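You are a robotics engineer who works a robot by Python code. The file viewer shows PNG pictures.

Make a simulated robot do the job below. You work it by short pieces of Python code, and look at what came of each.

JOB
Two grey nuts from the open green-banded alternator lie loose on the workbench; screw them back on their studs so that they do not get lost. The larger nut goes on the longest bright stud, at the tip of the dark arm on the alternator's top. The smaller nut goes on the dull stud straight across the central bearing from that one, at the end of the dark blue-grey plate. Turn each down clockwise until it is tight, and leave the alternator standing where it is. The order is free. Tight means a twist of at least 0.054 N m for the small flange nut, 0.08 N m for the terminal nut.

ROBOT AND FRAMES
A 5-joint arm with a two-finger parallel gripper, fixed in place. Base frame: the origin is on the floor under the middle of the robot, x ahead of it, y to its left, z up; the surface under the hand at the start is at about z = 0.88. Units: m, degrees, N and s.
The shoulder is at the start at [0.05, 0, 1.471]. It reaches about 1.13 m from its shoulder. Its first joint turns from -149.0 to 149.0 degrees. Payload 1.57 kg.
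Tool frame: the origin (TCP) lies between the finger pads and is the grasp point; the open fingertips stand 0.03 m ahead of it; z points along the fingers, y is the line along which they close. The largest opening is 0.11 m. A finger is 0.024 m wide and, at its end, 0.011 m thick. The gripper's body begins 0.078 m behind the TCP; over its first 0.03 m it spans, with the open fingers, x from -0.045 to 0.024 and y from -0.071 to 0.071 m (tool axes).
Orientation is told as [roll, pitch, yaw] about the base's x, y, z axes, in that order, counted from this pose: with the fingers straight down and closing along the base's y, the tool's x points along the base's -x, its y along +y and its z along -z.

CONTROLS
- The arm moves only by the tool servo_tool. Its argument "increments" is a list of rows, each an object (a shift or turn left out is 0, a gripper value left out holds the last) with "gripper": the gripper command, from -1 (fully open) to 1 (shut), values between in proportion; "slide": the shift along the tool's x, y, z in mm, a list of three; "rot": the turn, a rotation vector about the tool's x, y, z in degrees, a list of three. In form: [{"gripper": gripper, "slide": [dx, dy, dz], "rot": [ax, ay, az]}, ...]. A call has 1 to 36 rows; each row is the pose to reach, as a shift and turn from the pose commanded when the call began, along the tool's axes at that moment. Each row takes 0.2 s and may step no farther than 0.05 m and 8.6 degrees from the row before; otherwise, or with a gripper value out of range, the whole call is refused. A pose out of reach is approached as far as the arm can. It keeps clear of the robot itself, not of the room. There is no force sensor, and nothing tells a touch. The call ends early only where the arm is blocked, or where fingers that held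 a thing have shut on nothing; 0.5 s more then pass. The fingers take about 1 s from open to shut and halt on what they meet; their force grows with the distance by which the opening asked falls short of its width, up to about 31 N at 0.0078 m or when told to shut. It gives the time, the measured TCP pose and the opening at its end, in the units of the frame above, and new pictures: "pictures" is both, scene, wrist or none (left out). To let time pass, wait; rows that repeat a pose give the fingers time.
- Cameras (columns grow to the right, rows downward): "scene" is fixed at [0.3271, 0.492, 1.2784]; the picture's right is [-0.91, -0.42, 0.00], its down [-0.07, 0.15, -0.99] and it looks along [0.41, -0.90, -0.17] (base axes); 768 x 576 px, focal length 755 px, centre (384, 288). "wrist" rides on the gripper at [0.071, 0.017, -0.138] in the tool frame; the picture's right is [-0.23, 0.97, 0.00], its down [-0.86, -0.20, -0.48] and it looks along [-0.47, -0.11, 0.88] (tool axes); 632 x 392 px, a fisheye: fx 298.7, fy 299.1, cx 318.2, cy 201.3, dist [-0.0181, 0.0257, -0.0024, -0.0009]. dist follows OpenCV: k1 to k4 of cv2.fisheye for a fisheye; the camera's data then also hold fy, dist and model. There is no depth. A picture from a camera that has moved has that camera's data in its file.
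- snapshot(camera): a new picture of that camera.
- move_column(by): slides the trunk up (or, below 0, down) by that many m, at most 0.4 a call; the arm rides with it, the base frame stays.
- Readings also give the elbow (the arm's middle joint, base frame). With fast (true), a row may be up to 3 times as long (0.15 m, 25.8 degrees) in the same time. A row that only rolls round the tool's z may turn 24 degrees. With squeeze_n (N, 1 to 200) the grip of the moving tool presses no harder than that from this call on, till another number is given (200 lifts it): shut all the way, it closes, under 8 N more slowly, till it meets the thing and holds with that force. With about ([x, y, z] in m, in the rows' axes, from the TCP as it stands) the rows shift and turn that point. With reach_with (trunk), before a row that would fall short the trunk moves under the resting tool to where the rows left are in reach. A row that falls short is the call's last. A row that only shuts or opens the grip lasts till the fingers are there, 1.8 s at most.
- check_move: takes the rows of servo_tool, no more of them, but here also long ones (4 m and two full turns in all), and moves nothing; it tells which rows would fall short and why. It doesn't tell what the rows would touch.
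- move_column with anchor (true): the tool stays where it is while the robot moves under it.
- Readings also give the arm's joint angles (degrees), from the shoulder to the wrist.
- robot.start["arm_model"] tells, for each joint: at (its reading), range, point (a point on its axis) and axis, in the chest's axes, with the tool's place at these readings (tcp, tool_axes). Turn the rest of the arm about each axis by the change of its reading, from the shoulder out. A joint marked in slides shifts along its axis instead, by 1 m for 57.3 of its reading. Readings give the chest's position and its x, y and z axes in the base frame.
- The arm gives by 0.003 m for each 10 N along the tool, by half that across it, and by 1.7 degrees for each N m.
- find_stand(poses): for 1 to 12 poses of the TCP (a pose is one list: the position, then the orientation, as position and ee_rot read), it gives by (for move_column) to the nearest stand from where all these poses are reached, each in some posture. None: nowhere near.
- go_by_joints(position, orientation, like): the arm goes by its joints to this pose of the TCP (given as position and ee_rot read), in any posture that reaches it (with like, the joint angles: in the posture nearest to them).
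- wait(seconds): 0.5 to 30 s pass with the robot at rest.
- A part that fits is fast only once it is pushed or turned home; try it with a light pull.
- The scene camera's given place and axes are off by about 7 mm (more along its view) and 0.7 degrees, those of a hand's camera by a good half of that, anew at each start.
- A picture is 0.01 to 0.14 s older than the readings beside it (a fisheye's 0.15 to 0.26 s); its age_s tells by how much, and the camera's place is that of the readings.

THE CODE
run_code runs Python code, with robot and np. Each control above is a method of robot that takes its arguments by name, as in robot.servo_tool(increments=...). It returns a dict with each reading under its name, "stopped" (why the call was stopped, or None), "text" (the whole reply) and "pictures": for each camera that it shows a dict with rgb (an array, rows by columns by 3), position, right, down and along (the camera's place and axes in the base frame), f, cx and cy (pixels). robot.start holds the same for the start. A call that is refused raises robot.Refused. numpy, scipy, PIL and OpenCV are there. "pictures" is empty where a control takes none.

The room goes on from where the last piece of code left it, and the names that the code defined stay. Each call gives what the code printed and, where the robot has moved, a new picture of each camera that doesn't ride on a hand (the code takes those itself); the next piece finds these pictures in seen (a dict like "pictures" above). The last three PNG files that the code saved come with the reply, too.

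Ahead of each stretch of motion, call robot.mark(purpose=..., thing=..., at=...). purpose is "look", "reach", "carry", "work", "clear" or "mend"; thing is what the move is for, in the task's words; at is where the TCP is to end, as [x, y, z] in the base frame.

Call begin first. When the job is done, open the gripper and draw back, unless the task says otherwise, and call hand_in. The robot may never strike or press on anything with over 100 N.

Request:
begin()

```text
The code runs in /workdir/runs/start0.
clock: 0.0
position: [0.7874, -0.2237, 1.2335]
ee_rot: [0.0, 0.0, 0.0]
finger_gap: 0.1099
joint angles: [16.9, 0.0, 0.0, 14.4, 0.0, -90.0, -16.9]
elbow: [0.6926, -0.1965, 1.471]
trunk travel left (down, up): [-0.966, 0.004]
chest position: [0.0003, 0.0007, 1.4714]
chest axes: [[1.0, 0.0, 0.0001], [0.0, 1.0, 0.0], [-0.0001, 0.0, 1.0]]
at 0 s; pictures: scene
```

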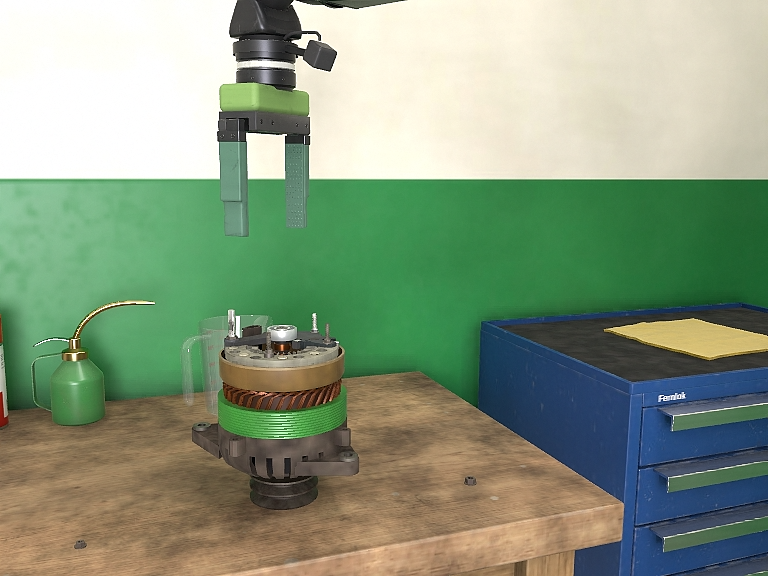

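```python
import json, cv2
from PIL import Image
s=robot.start
print({k:(v if k!='pictures' else list(v)) for k,v in s.items()})
w=robot.snapshot(camera='wrist')
print(w['text'])
print({k:v for k,v in w['pictures']['wrist'].items() if k!='rgb'})
sc=robot.snapshot(camera='scene')
print({k:v for k,v in sc['pictures']['scene'].items() if k!='rgb'})
W0=w['pictures']['wrist']; S0=sc['pictures']['scene']
Image.fromarray(W0['rgb']).resize((1264,784),Image.LANCZOS).save('w0.png')
Image.fromarray(S0['rgb']).crop((180,290,380,440)).resize((1200,900),Image.LANCZOS).save('s0.png')
```

```text
{'stopped': None, 'text': 'clock: 0.0\nposition: [0.7874, -0.2237, 1.2335]\nee_rot: [0.0, 0.0, 0.0]\nfinger_gap: 0.1099\njoint angles: [16.9, 0.0, 0.0, 14.4, 0.0, -90.0, -16.9]\nelbow: [0.6926, -0.1965, 1.471]\ntrunk travel left (down, up): [-0.966, 0.004]\nchest position: [0.0003, 0.0007, 1.4714]\nchest axes: [[1.0, 0.0, 0.0001], [0.0, 1.0, 0.0], [-0.0001, 0.0, 1.0]]', 'clock': 0.0, 'position': [0.7874, -0.2237, 1.2335], 'ee_rot': [0.0, 0.0, 0.0], 'finger_gap': 0.1099, 'joint angles': [16.9, 0.0, 0.0, 14.4, 0.0, -90.0, -16.9], 'elbow': [0.6926, -0.1965, 1.471], 'trunk travel left (down, up)': [-0.966, 0.004], 'chest position': [0.0003, 0.0007, 1.4714], 'chest axes': [[1.0, 0.0, 0.0001], [0.0, 1.0, 0.0], [-0.0001, 0.0, 1.0]], 'pictures': ['scene', 'wrist'], 'arm_model': {'at': [16.9, 0.0, 0.0, 14.39, 0.0, -90.0, -16.9], 'range': [[-147.0, 147.0], [0.0, 0.0], [0.0, 0.0], [0.0, 22.0], [-164.0, 164.0], [-115.0, 115.0], [-172.0, 172.0]], 'point': [[0.0501, 0.0, -0.1099], [0.0501, 0.0, 0.0001], [0.4328, -0.1163, 0.0001], [0.6922, -0.1951, 0.0001], [0.6922, -0.1951, 0.0001], [0.7879, -0.2241, 0.0001], [0.7879, -0.2241, -0.0649]], 'axis': [[-0.0001, 0.0, -1.0], [0.0, 0.0, 0.0], [0.0, 0.0, 0.0], [0.9568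, -0.2907, -0.0001], [0.9568, -0.2907, -0.0001], [-0.2907, -0.9568, 0.0001], [-0.0001, 0.0, -1.0]], 'slides': [False, False, False, True, False, False, False], 'tcp': [0.7879, -0.2241, -0.2379], 'tool_axes': [[-1.0, 0.0, 0.0001], [0.0, 1.0, 0.0], [-0.0001, 0.0, -1.0]]}}
taken
{'position': array([ 0.7155, -0.2082,  1.3688]), 'right': array([2.278e-01, 9.738e-01, 5.000e-04]), 'down': array([ 0.8547, -0.2002,  0.4789]), 'along': array([ 0.4664, -0.1086, -0.8779]), 'f': 298.7, 'cx': 318.2, 'cy': 201.3, 'fy': 299.1, 'dist': array([-0.0181,  0.0257, -0.0024, -0.0009]), 'model': 'fisheye', 'age_s': 0.205}
{'position': array([0.3271, 0.492 , 1.2784]), 'right': array([-0.9086, -0.4177,  0.    ]), 'down': array([-0.0704,  0.1531, -0.9857]), 'along': array([ 0.4117, -0.8956, -0.1685]), 'f': 755.1, 'cx': 384.0, 'cy': 288.0, 'age_s': 0.107}
at 0 s; pictures: w0.png, s0.png
```

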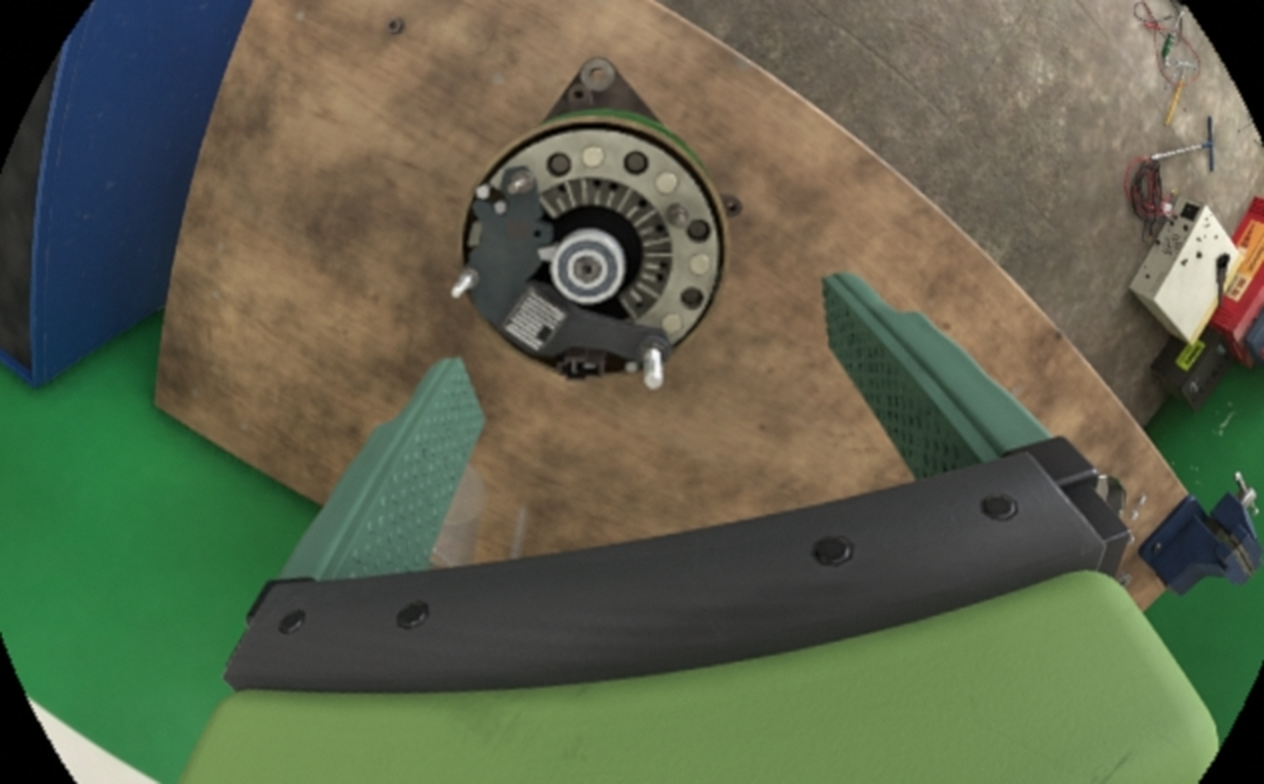

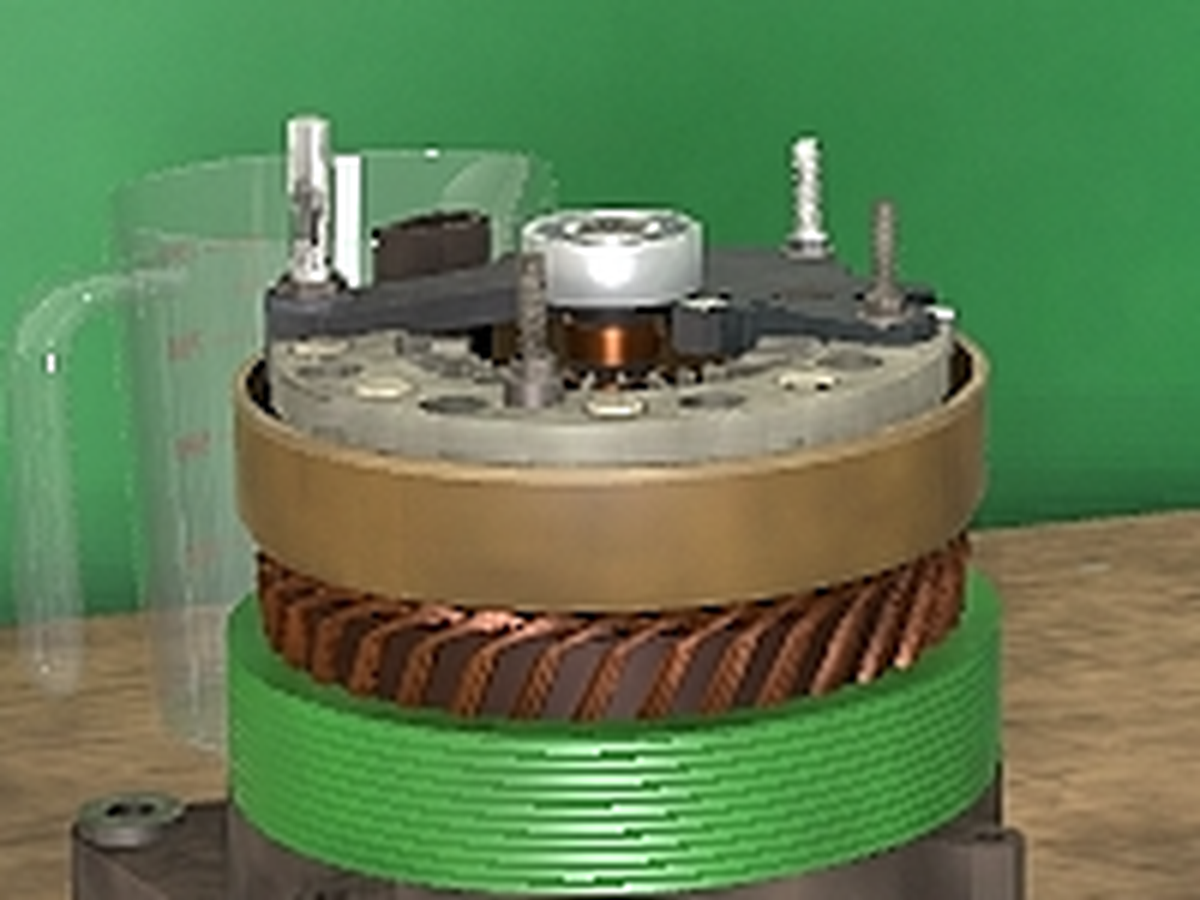

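```python
def ray(P,u,v):
    if P.get('model')=='fisheye':
        K=np.array([[P['f'],0,P['cx']],[0,P['fy'],P['cy']],[0,0,1.]])
        xy=cv2.fisheye.undistortPoints(np.array([[[u,v]]],float),K,np.array(P['dist'],float))[0,0]
    else:
        xy=[(u-P['cx'])/P['f'],(v-P['cy'])/P['f']]
    d=xy[0]*np.array(P['right'])+xy[1]*np.array(P['down'])+np.array(P['along'])
    return np.array(P['position']),d/np.linalg.norm(d)
def proj(P,X):
    X=np.atleast_2d(X)-np.array(P['position'])
    x=X@np.array(P['right']);y=X@np.array(P['down']);z=X@np.array(P['along'])
    if P.get('model')=='fisheye':
        r=np.hypot(x,y);th=np.arctan2(r,z);k=P['dist']
        td=th*(1+k[0]*th**2+k[1]*th**4+k[2]*th**6+k[3]*th**8)
        o=np.stack([P['cx']+P['f']*td*x/np.maximum(r,1e-12),P['cy']+P['fy']*td*y/np.maximum(r,1e-12)],1)
    else:
        o=np.stack([P['cx']+P['f']*x/z,P['cy']+P['f']*y/z],1)
    return o.squeeze()
def tri(rs):
    A=np.zeros((3,3));b=np.zeros(3)
    for o,d in rs:
        M=np.eye(3)-np.outer(d,d);A+=M;b+=M@o
    X=np.linalg.solve(A,b)
    return X,[np.linalg.norm(np.cross(X-o,d)) for o,d in rs]
def onz(P,u,v,z):
    o,d=ray(P,u,v);return o+d*(z-o[2])/d[2]
def crop(P,c,h,k,name=None,w=None,gain=1.0,grid=True):
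    im=P['rgb'] if isinstance(P,dict) else P
    w=w or h
    x0=int(round(c[0]))-w;y0=int(round(c[1]))-h
    M=np.array([[k,0,-(x0-0.5)*k-0.5],[0,k,-(y0-0.5)*k-0.5]],float)
    o=cv2.warpAffine(im.astype(np.float32),M,(2*w*k,2*h*k),flags=cv2.INTER_CUBIC)
    o=np.ascontiguousarray(np.clip(o*gain,0,255).astype(np.uint8))
    if grid:
        st=5 if max(h,w)<=25 else (10 if max(h,w)<=70 else 20)
        for x in range(x0,x0+2*w):
            if x%st==0:
                X=int((x-x0+0.5)*k);cv2.line(o,(X,0),(X,8),(255,255,0),1);cv2.putText(o,str(x),(X-12,20),0,0.4,(255,255,0),1)
        for y in range(y0,y0+2*h):
            if y%st==0:
                Y=int((y-y0+0.5)*k);cv2.line(o,(0,Y),(8,Y),(255,255,0),1);cv2.putText(o,str(y),(10,Y+4),0,0.4,(255,255,0),1)
    if name: Image.fromarray(o).save(name)
    return o
def avg(cam,n=8):
    ps=[robot.snapshot(camera=cam)['pictures'][cam] for i in range(n)]
    P=dict(ps[-1]);P['rgb']=np.mean([p['rgb'].astype(np.float32) for p in ps],0)
    P['sd']=np.std([p['rgb'].astype(np.float32) for p in ps],0).mean()
    return P
S0=avg('scene',3);W0=avg('wrist',3);print(S0['sd'],W0['sd'])
a=np.hstack([crop(S0,(470,481),15,16,gain=1.5),crop(S0,(80,544),15,16,gain=1.5)])
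b=np.hstack([crop(W0,(197,15),15,16,gain=1.5),crop(W0,(366,102),15,16,gain=1.5)])
Image.fromarray(np.vstack([a,b])).save('n.png')
crop(W0,(297,120),80,7,'w0.png',gain=1.3)
```

```text
0.634477 0.609911
at 0 s; pictures: n.png, w0.png
```

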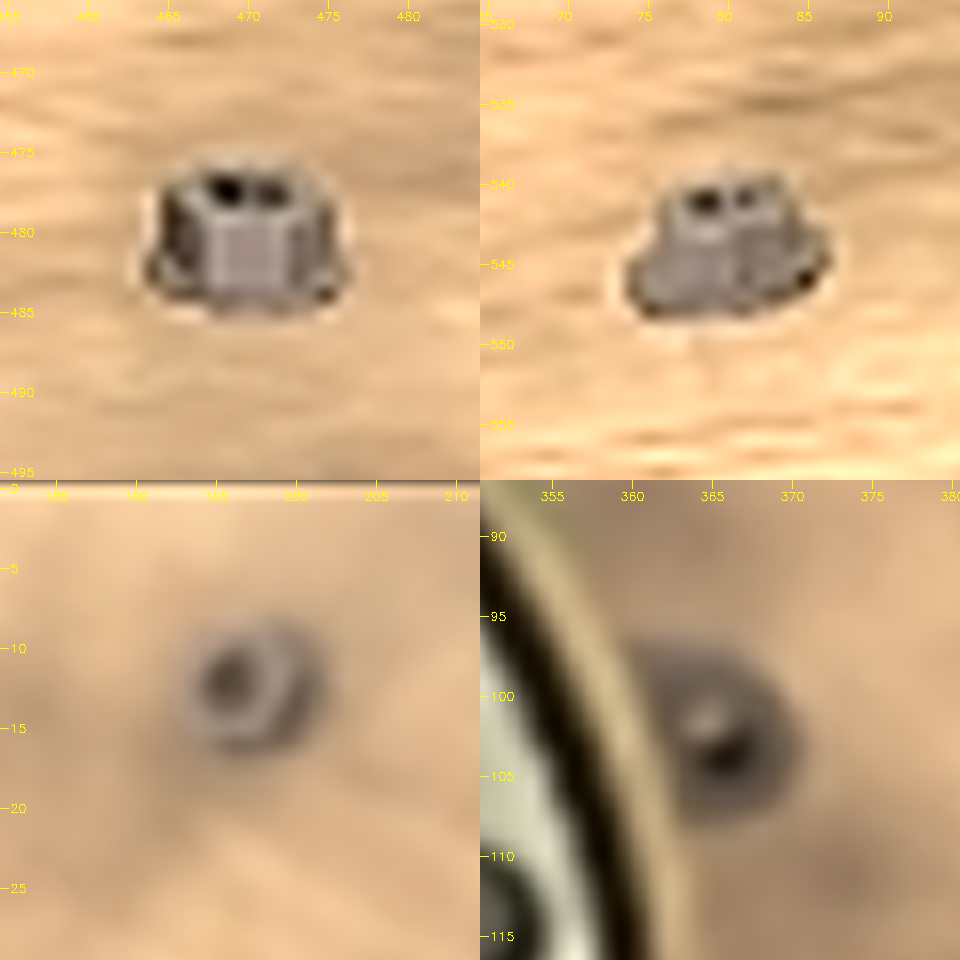

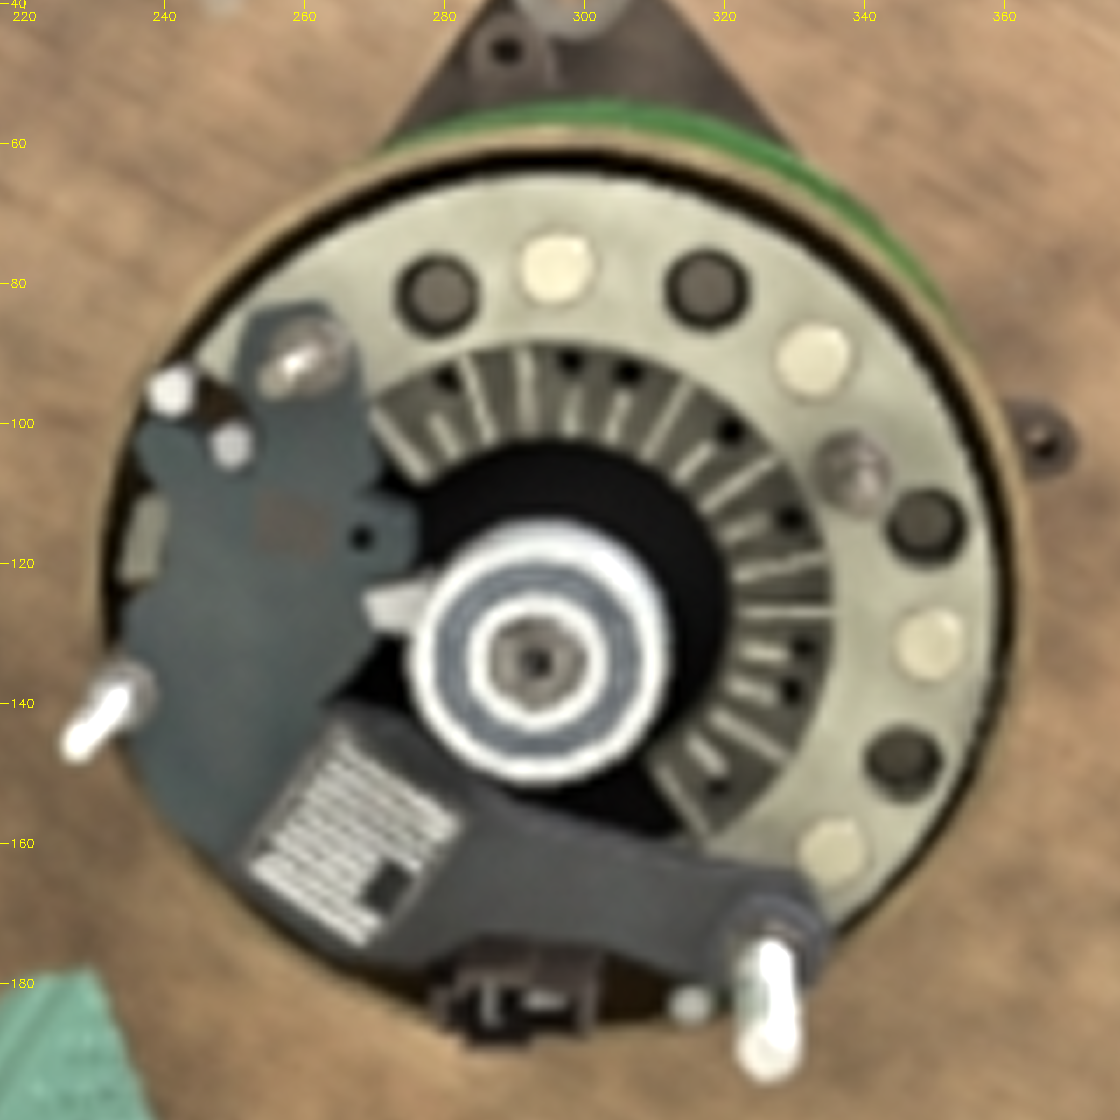

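```python
pairs={'bigtop':((230.8,309.8),(326.3,189.5)),'bigbase':((231.8,336.7),(327,176)),'dulltop':((326.8,323.2),(256.5,93.5)),'dullbase':((326.8,340),(260.5,90)),
'othertop':((313.8,312.8),(227.3,146)),'bearing':((281.5,327),(293.3,134)),'nutA':((469.7,477.3),(196,12.2))}
for k,(a,b) in pairs.items():
    X,e=tri([ray(S0,*a),ray(W0,*b)]);print(k,X.round(4),np.round(e,4))
for z in (0.87,0.88,0.89):
    A=onz(S0,469.8,483,z);B=onz(S0,80,546,z)
    print(z,A,B,(A-S0['position'])@S0['along']/755,(B-S0['position'])@S0['along']/755, proj(W0,B))
print(robot.check_move(increments=[{'slide':[0,0,100]},{'slide':[0,0,300]}])['text'])
print(robot.find_stand(poses=[[0.58,-0.35,0.91,0,0,0]]))
a=np.hstack([crop(S0,(233,325),22,12,gain=1.2),crop(S0,(324,330),22,12,gain=1.2)])
Image.fromarray(a).save('n.png')
crop(S0,(265,185),65,8,'f.png')
```

```text
bigtop [ 0.8513 -0.2279  1.1014] [0.0052 0.0052]
bigbase [ 0.8505 -0.2264  1.0696] [0.0048 0.0048]
dulltop [ 0.7443 -0.2699  1.0888] [0.0063 0.0063]
dullbase [ 0.7439 -0.2694  1.0687] [0.0067 0.0067]
othertop [ 0.7871 -0.3145  1.0889] [0.0066 0.0066]
bearing [ 0.7931 -0.2474  1.0831] [0.0058 0.0058]
nutA [ 0.598  -0.3761  0.8844] [0.0086 0.0086]
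0.87 [ 0.60732496 -0.38023422  0.87      ] [ 0.93606973 -0.05366833  0.87      ] 0.00127861852573969 0.001070501710533763 [426.34650282 157.38935557]
0.88 [ 0.60046343 -0.35887687  0.88      ] [ 0.92115862 -0.0403072   0.88      ] 0.0012473105304963092 0.0010442896216372461 [434.19935046 150.48017819]
0.89 [ 0.5936019  -0.33751952  0.89      ] [ 0.90624751 -0.02694608  0.89      ] 0.0012160025352529278 0.0010180775327407287 [442.32308401 143.28847538]
would fall short: row 1, 2 (row 1: the arm can't take that pose from this posture; short by 0.099 m and 0.0 degrees; the last pose is in reach with the trunk moved by -0.3 m; with reach_with the robot looks for a place from which the rows are in reach)
{'stopped': None, 'text': 'by: None', 'by': None, 'pictures': {}}
at 0 s; pictures: scene, n.png, f.png
```

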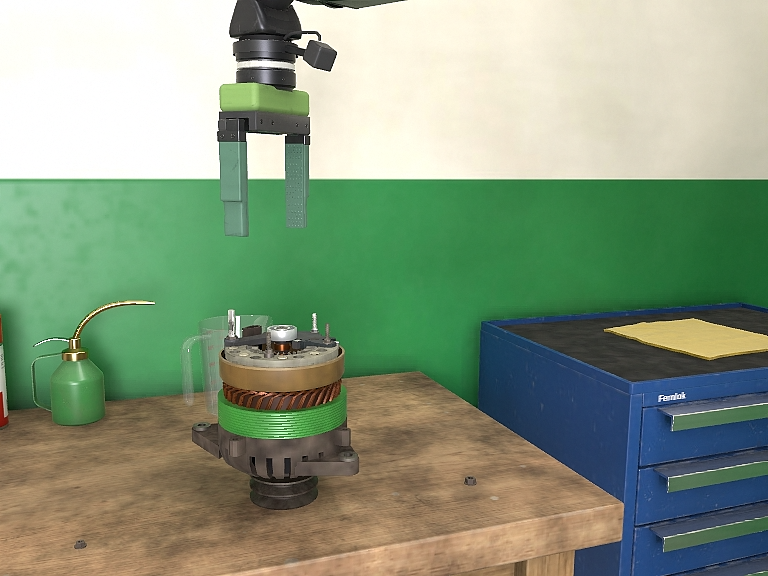

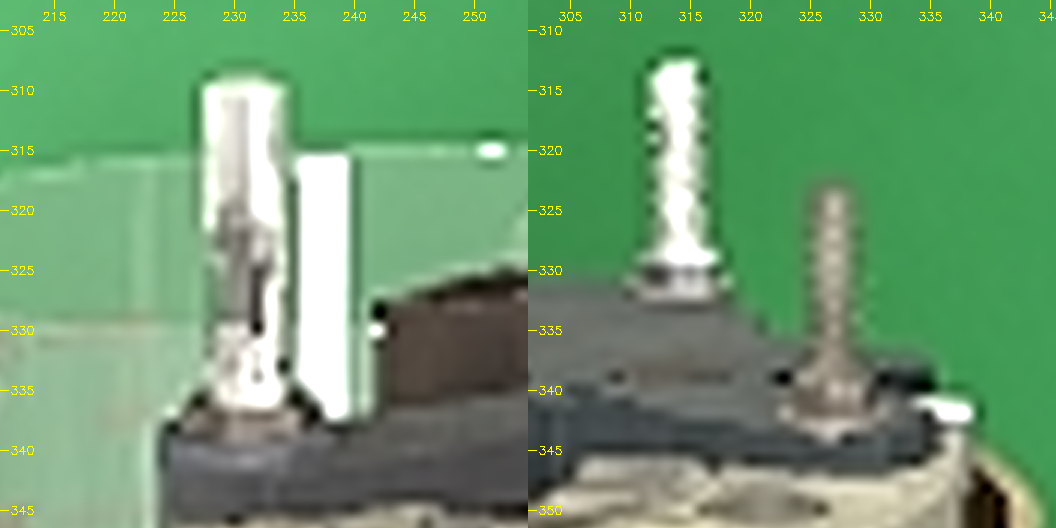

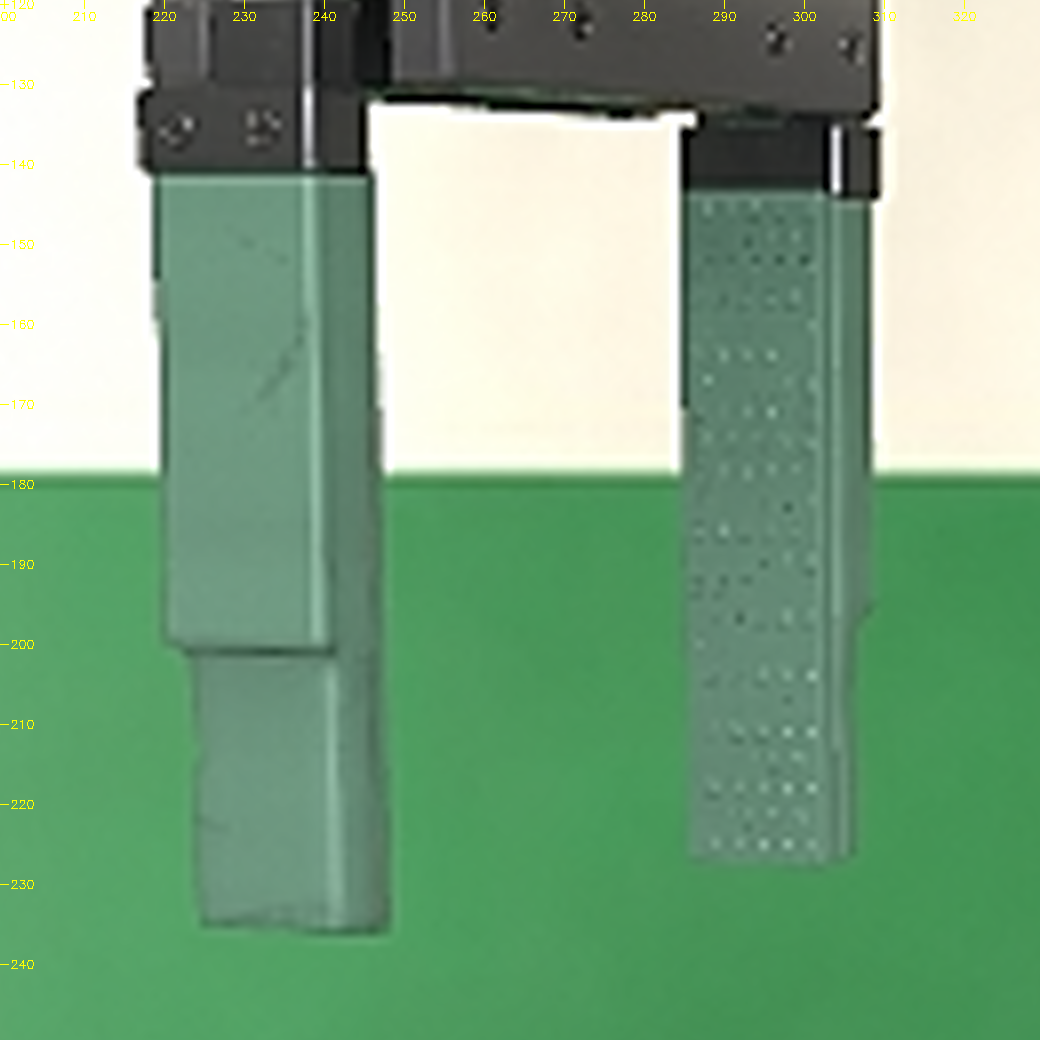

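```python
for z in (0.5,1,2,3,5,10,20,40):
    print(z,robot.check_move(increments=[{'slide':[0,0,z]}])['text'])
for z in (0.91,0.9135,0.9335,0.9835,1.0335,1.2335):
    print(z,robot.find_stand(poses=[[0.598,-0.376,z,0,0,0]])['text'],robot.find_stand(poses=[[0.92,-0.04,z,0,0,0]])['text'])
print(robot.check_move(increments=[{'slide':[189,-152,0]}]))
print(robot.check_move(increments=[{'slide':[-140,180,0]}]))
print([m for m in dir(robot) if not m.startswith('_')])
```

```text
0.5 every row is in reach
1 every row is in reach
2 every row is in reach
3 every row is in reach
5 would fall short: row 1 (row 1: the arm can't take that pose from this posture; short by 0.005 m and 0.0 degrees; no clear posture reaches the last pose from here; with reach_with the robot looks for a place from which the rows are in reach)
10 would fall short: row 1 (row 1: the arm can't take that pose from this posture; short by 0.01 m and 0.0 degrees; no clear posture reaches the last pose from here; with reach_with the robot looks for a place from which the rows are in reach)
20 would fall short: row 1 (row 1: the arm can't take that pose from this posture; short by 0.02 m and 0.0 degrees; no clear posture reaches the last pose from here; with reach_with the robot looks for a place from which the rows are in reach)
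40 would fall short: row 1 (row 1: the arm can't take that pose from this posture; short by 0.039 m and 0.0 degrees; no clear posture reaches the last pose from here; with reach_with the robot looks for a place from which the rows are in reach)
0.91 by: None by: None
0.9135 by: None by: None
0.9335 by: -0.3 by: None
0.9835 by: None by: None
1.0335 by: -0.2 by: None
1.2335 by: 0.0 by: None
{'stopped': None, 'text': 'every row is in reach', 'every row is in reach': '', 'pictures': {}}
{'stopped': None, 'text': 'every row is in reach', 'every row is in reach': '', 'pictures': {}}
['Refused', 'start']
at 0 s; pictures: scene
```

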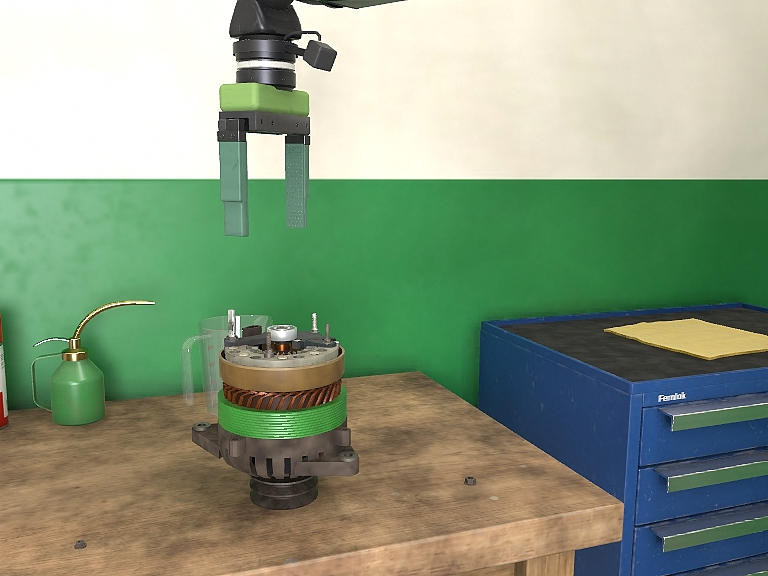

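```python
from scipy.spatial.transform import Rotation as Rot
R0=np.diag([-1.,1,-1])
def Rt(rpy): return Rot.from_euler('xyz',rpy,degrees=True).as_matrix()@R0
cmd={'p':np.array(robot.start['position'],float),'yaw':0.0,'gap':110.}
LOG=[];last=robot.start
def g(gap): return float(np.clip(1-2*gap/110.,-1,1))
def show(r):
    global last
    last=r;LOG.append((dict(cmd,p=cmd['p'].copy()),{k:v for k,v in r.items() if k!='pictures'}))
    print('t',r['clock'],'pos',r['position'],'rot',r['ee_rot'],'gap',r['finger_gap'],'q',r['joint angles'],'chest',r['chest position'],'stop',r['stopped'],'| cmd',cmd['p'].round(4),round(cmd['yaw'],1))
def mv(xy=None,yaw=None,gap=None,n=None,dz=0,**kw):
    R=Rt([0,0,cmd['yaw']])
    d=np.zeros(3)
    if xy is not None: d[:2]=np.array(xy)[:2]-cmd['p'][:2]
    d[2]=dz
    dy=0 if yaw is None else yaw-cmd['yaw']
    if n is None: n=int(max(2,np.ceil(1.55*np.linalg.norm(d)/0.04),np.ceil(1.55*abs(dy)/8.5)))
    rows=[]
    for i in range(1,n+1):
        t=i/n;s=3*t*t-2*t**3
        row={'slide':[float(x) for x in R.T@d*1000*s],'rot':[0,0,float(-dy*s)]}
        if gap is not None: row['gripper']=g(cmd['gap']+(gap-cmd['gap'])*min(1,t*1.5))
        rows.append(row)
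    r=robot.servo_tool(increments=rows,**kw)
    cmd['p']=cmd['p']+d;cmd['yaw']+=dy
    if gap is not None: cmd['gap']=gap
    show(r);return r
def col(by):
    r=robot.move_column(by=float(by));cmd['p']=cmd['p']+[0,0,by];show(r);return r
V=[dict(W=W0,S=S0,cmd=dict(cmd,p=cmd['p'].copy()),r={k:v for k,v in last.items() if k!='pictures'})]
def look(n=2):
    robot.snapshot(camera='wrist')
    S=avg('scene',n);W=avg('wrist',n)
    V.append(dict(W=W,S=S,cmd=dict(cmd,p=cmd['p'].copy()),r={k:v for k,v in last.items() if k!='pictures'}))
    R=Rt(last['ee_rot'])
    print('view',len(V)-1,'cam in tool',(R.T@(W['position']-last['position'])).round(4))
    return W,S
robot.mark(purpose='reach',thing='larger nut',at=[0.598,-0.376,0.912])
r=mv((0.598,-0.376),77.6,36)
print(r['text'])
W,S=look()
Image.fromarray(W['rgb'].astype(np.uint8)).resize((1264,784),Image.LANCZOS).save('w.png')
```

```text
t 3.5 pos [0.5993, -0.3749, 1.2329] rot [0.1, -0.1, 77.8] gap 0.036 q [34.4, 0.0, 0.0, 8.3, 0.1, -90.1, -112.1] chest [0.0002, 0.0006, 1.4714] stop None | cmd [ 0.598  -0.376   1.2335] 77.6
clock: 3.5
position: [0.5993, -0.3749, 1.2329]
ee_rot: [0.1, -0.1, 77.8]
finger_gap: 0.036
joint angles: [34.4, 0.0, 0.0, 8.3, 0.1, -90.1, -112.1]
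elbow: [0.5169, -0.3196, 1.4703]
joints allow a turn about the tool's z of: [280.0, -60.0]
trunk travel left (down, up): [-0.966, 0.004]
chest position: [0.0002, 0.0006, 1.4714]
chest axes: [[1.0, 0.0, 0.0002], [0.0, 1.0, 0.0], [-0.0002, 0.0, 1.0]]
view 1 cam in tool [ 0.0728  0.0173 -0.1371]
at 4 s; pictures: scene, w.png
```

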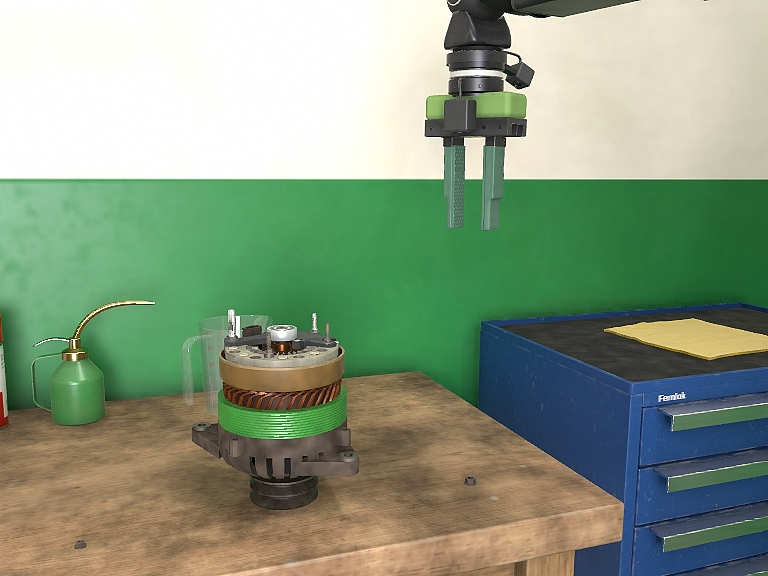

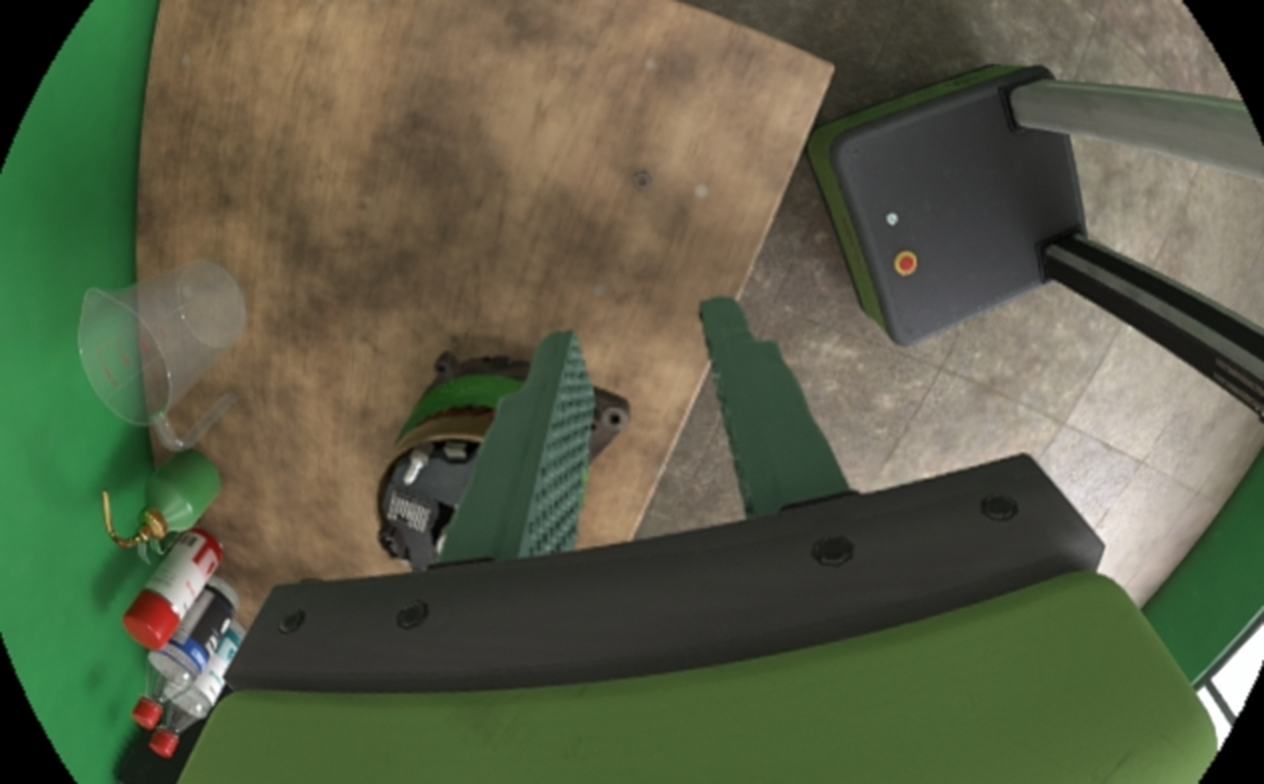

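```python
r=col(-0.25)
W,S=look()
Image.fromarray(W['rgb'].astype(np.uint8)).resize((1264,784),Image.LANCZOS).save('w.png')
```

```text
t 6.8 pos [0.5993, -0.3751, 0.983] rot [0.1, -0.1, 77.7] gap 0.036 q [34.3, 0.0, 0.0, 8.3, 0.0, -90.1, -112.0] chest [-0.0002, -0.0001, 1.2217] stop None | cmd [ 0.598  -0.376   0.9835] 77.6
view 2 cam in tool [ 0.0716  0.0171 -0.137 ]
at 7 s; pictures: scene, w.png
```

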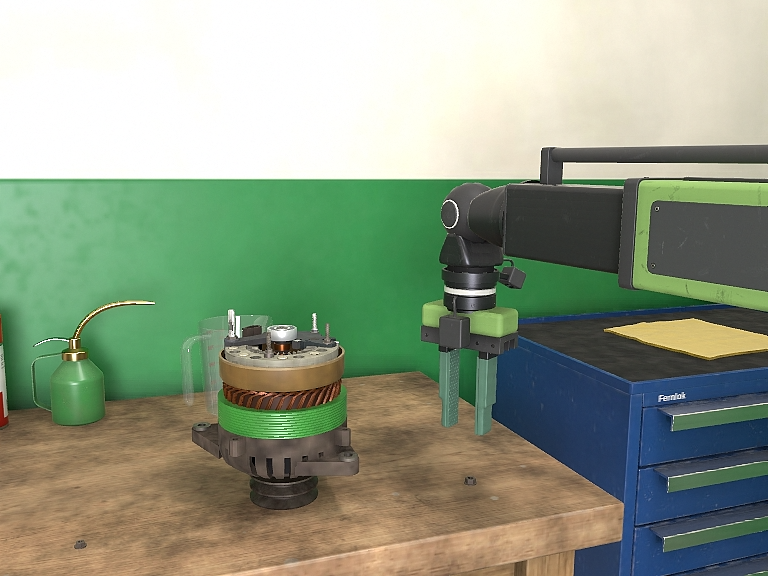

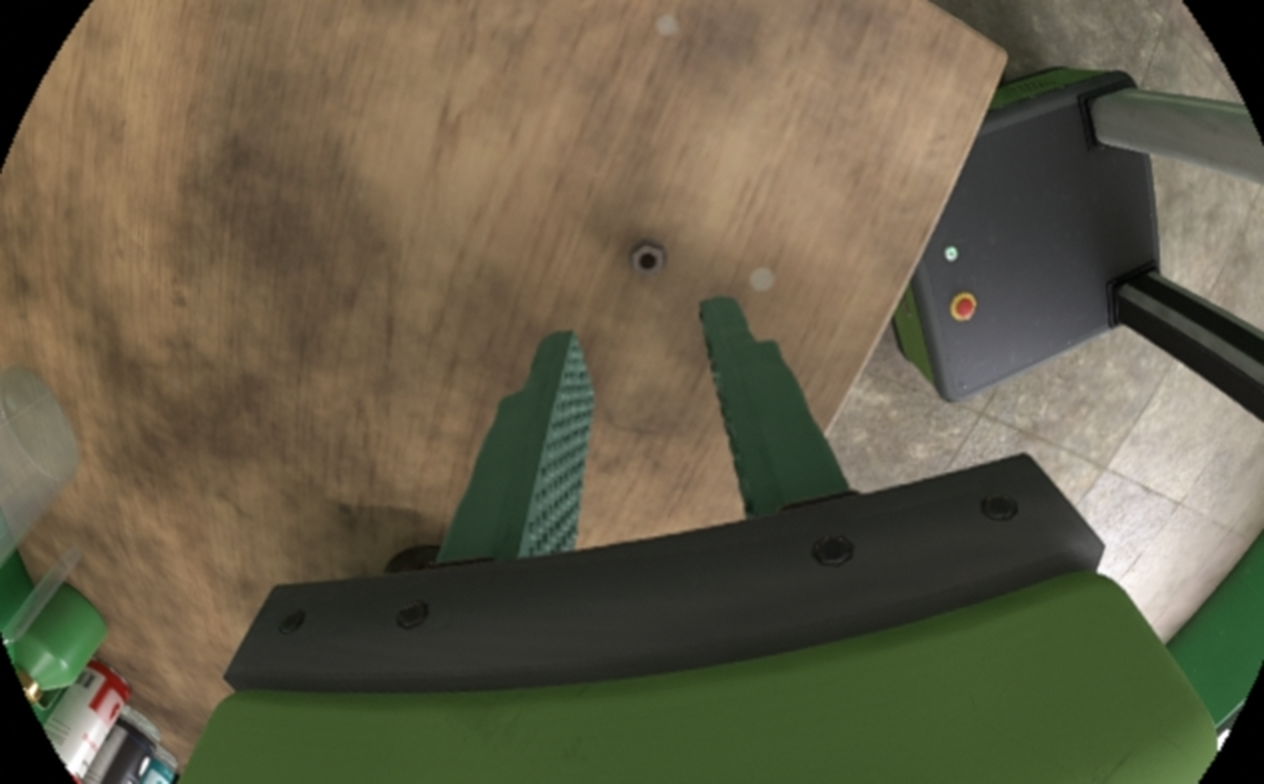

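```python
from scipy.optimize import least_squares
from scipy.ndimage import gaussian_filter
Mn=Rt([0,0,0]).T@np.stack([W0['right'],W0['down'],W0['along']],1)
U_,_,Vt_=np.linalg.svd(Mn);Mn=U_@Vt_
tn=np.array([0.0715,0.017,-0.1375])
Sn=np.stack([S0['right'],S0['down'],S0['along']],1);U_,_,Vt_=np.linalg.svd(Sn);Sn=U_@Vt_
def mk(P,pos,R):
    Q=dict(P);Q['position']=pos;Q['right']=R[:,0];Q['down']=R[:,1];Q['along']=R[:,2];return Q
cal=np.zeros(12);dpose={}
def tool(i,dp=None):
    v=V[i];dp=dpose.get(i,np.zeros(6)) if dp is None else dp
    return np.array(v['r']['position'])+dp[:3],Rot.from_rotvec(dp[3:]).as_matrix()@Rt(v['r']['ee_rot'])
def Wc(i,c=None,dp=None):
    c=cal if c is None else c
    p,R=tool(i,dp)
    return mk(V[i]['W'],p+R@(tn+c[:3]),R@Rot.from_rotvec(c[3:6]).as_matrix()@Mn)
def Wt(i=-1,c=None):
    c=cal if c is None else c
    return mk(V[i]['W'],tn+c[:3],Rot.from_rotvec(c[3:6]).as_matrix()@Mn)
def Sc(i=-1,c=None):
    c=cal if c is None else c
    return mk(V[i]['S'],np.array(S0['position'])+c[6:9],Rot.from_rotvec(c[9:12]).as_matrix()@Sn)
def ortho(P,z,x0,x1,y0,y1,res):
    xs=np.arange(x0,x1,res);ys=np.arange(y1,y0,-res)
    X,Y=np.meshgrid(xs,ys);uv=proj(P,np.stack([X.ravel(),Y.ravel(),np.full(X.size,z)],1)).reshape(*X.shape,2).astype(np.float32)
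    return cv2.remap(P['rgb'].astype(np.float32),uv[...,0],uv[...,1],cv2.INTER_CUBIC)
ims=[ortho(P,0.878,0.4,1.1,-0.75,0.05,0.0015) for P in (Wc(0),Wc(1),Wc(2),Sc(0))]
Image.fromarray(np.clip(np.vstack([np.hstack(ims[:2]),np.hstack(ims[2:])]),0,255).astype(np.uint8)).save('o.png')
a=np.hstack([crop(V[0]['W'],(228,195),22,12,gain=1.4),crop(V[0]['W'],(420,152),22,12,gain=1.4)])
b=np.hstack([crop(V[2]['W'],(285,182),22,12,gain=1.4),crop(V[2]['W'],(360,165),22,12,gain=1.4)])
Image.fromarray(np.vstack([a,b])).save('f.png')
a=np.hstack([crop(V[1]['S'],(473,220),20,12,w=35,gain=1.4)])
b=np.hstack([crop(V[2]['S'],(466,422),20,12,w=35,gain=1.4)])
Image.fromarray(np.vstack([a,b])).save('f2.png')
```

```text
at 7 s; pictures: o.png, f.png, f2.png
```

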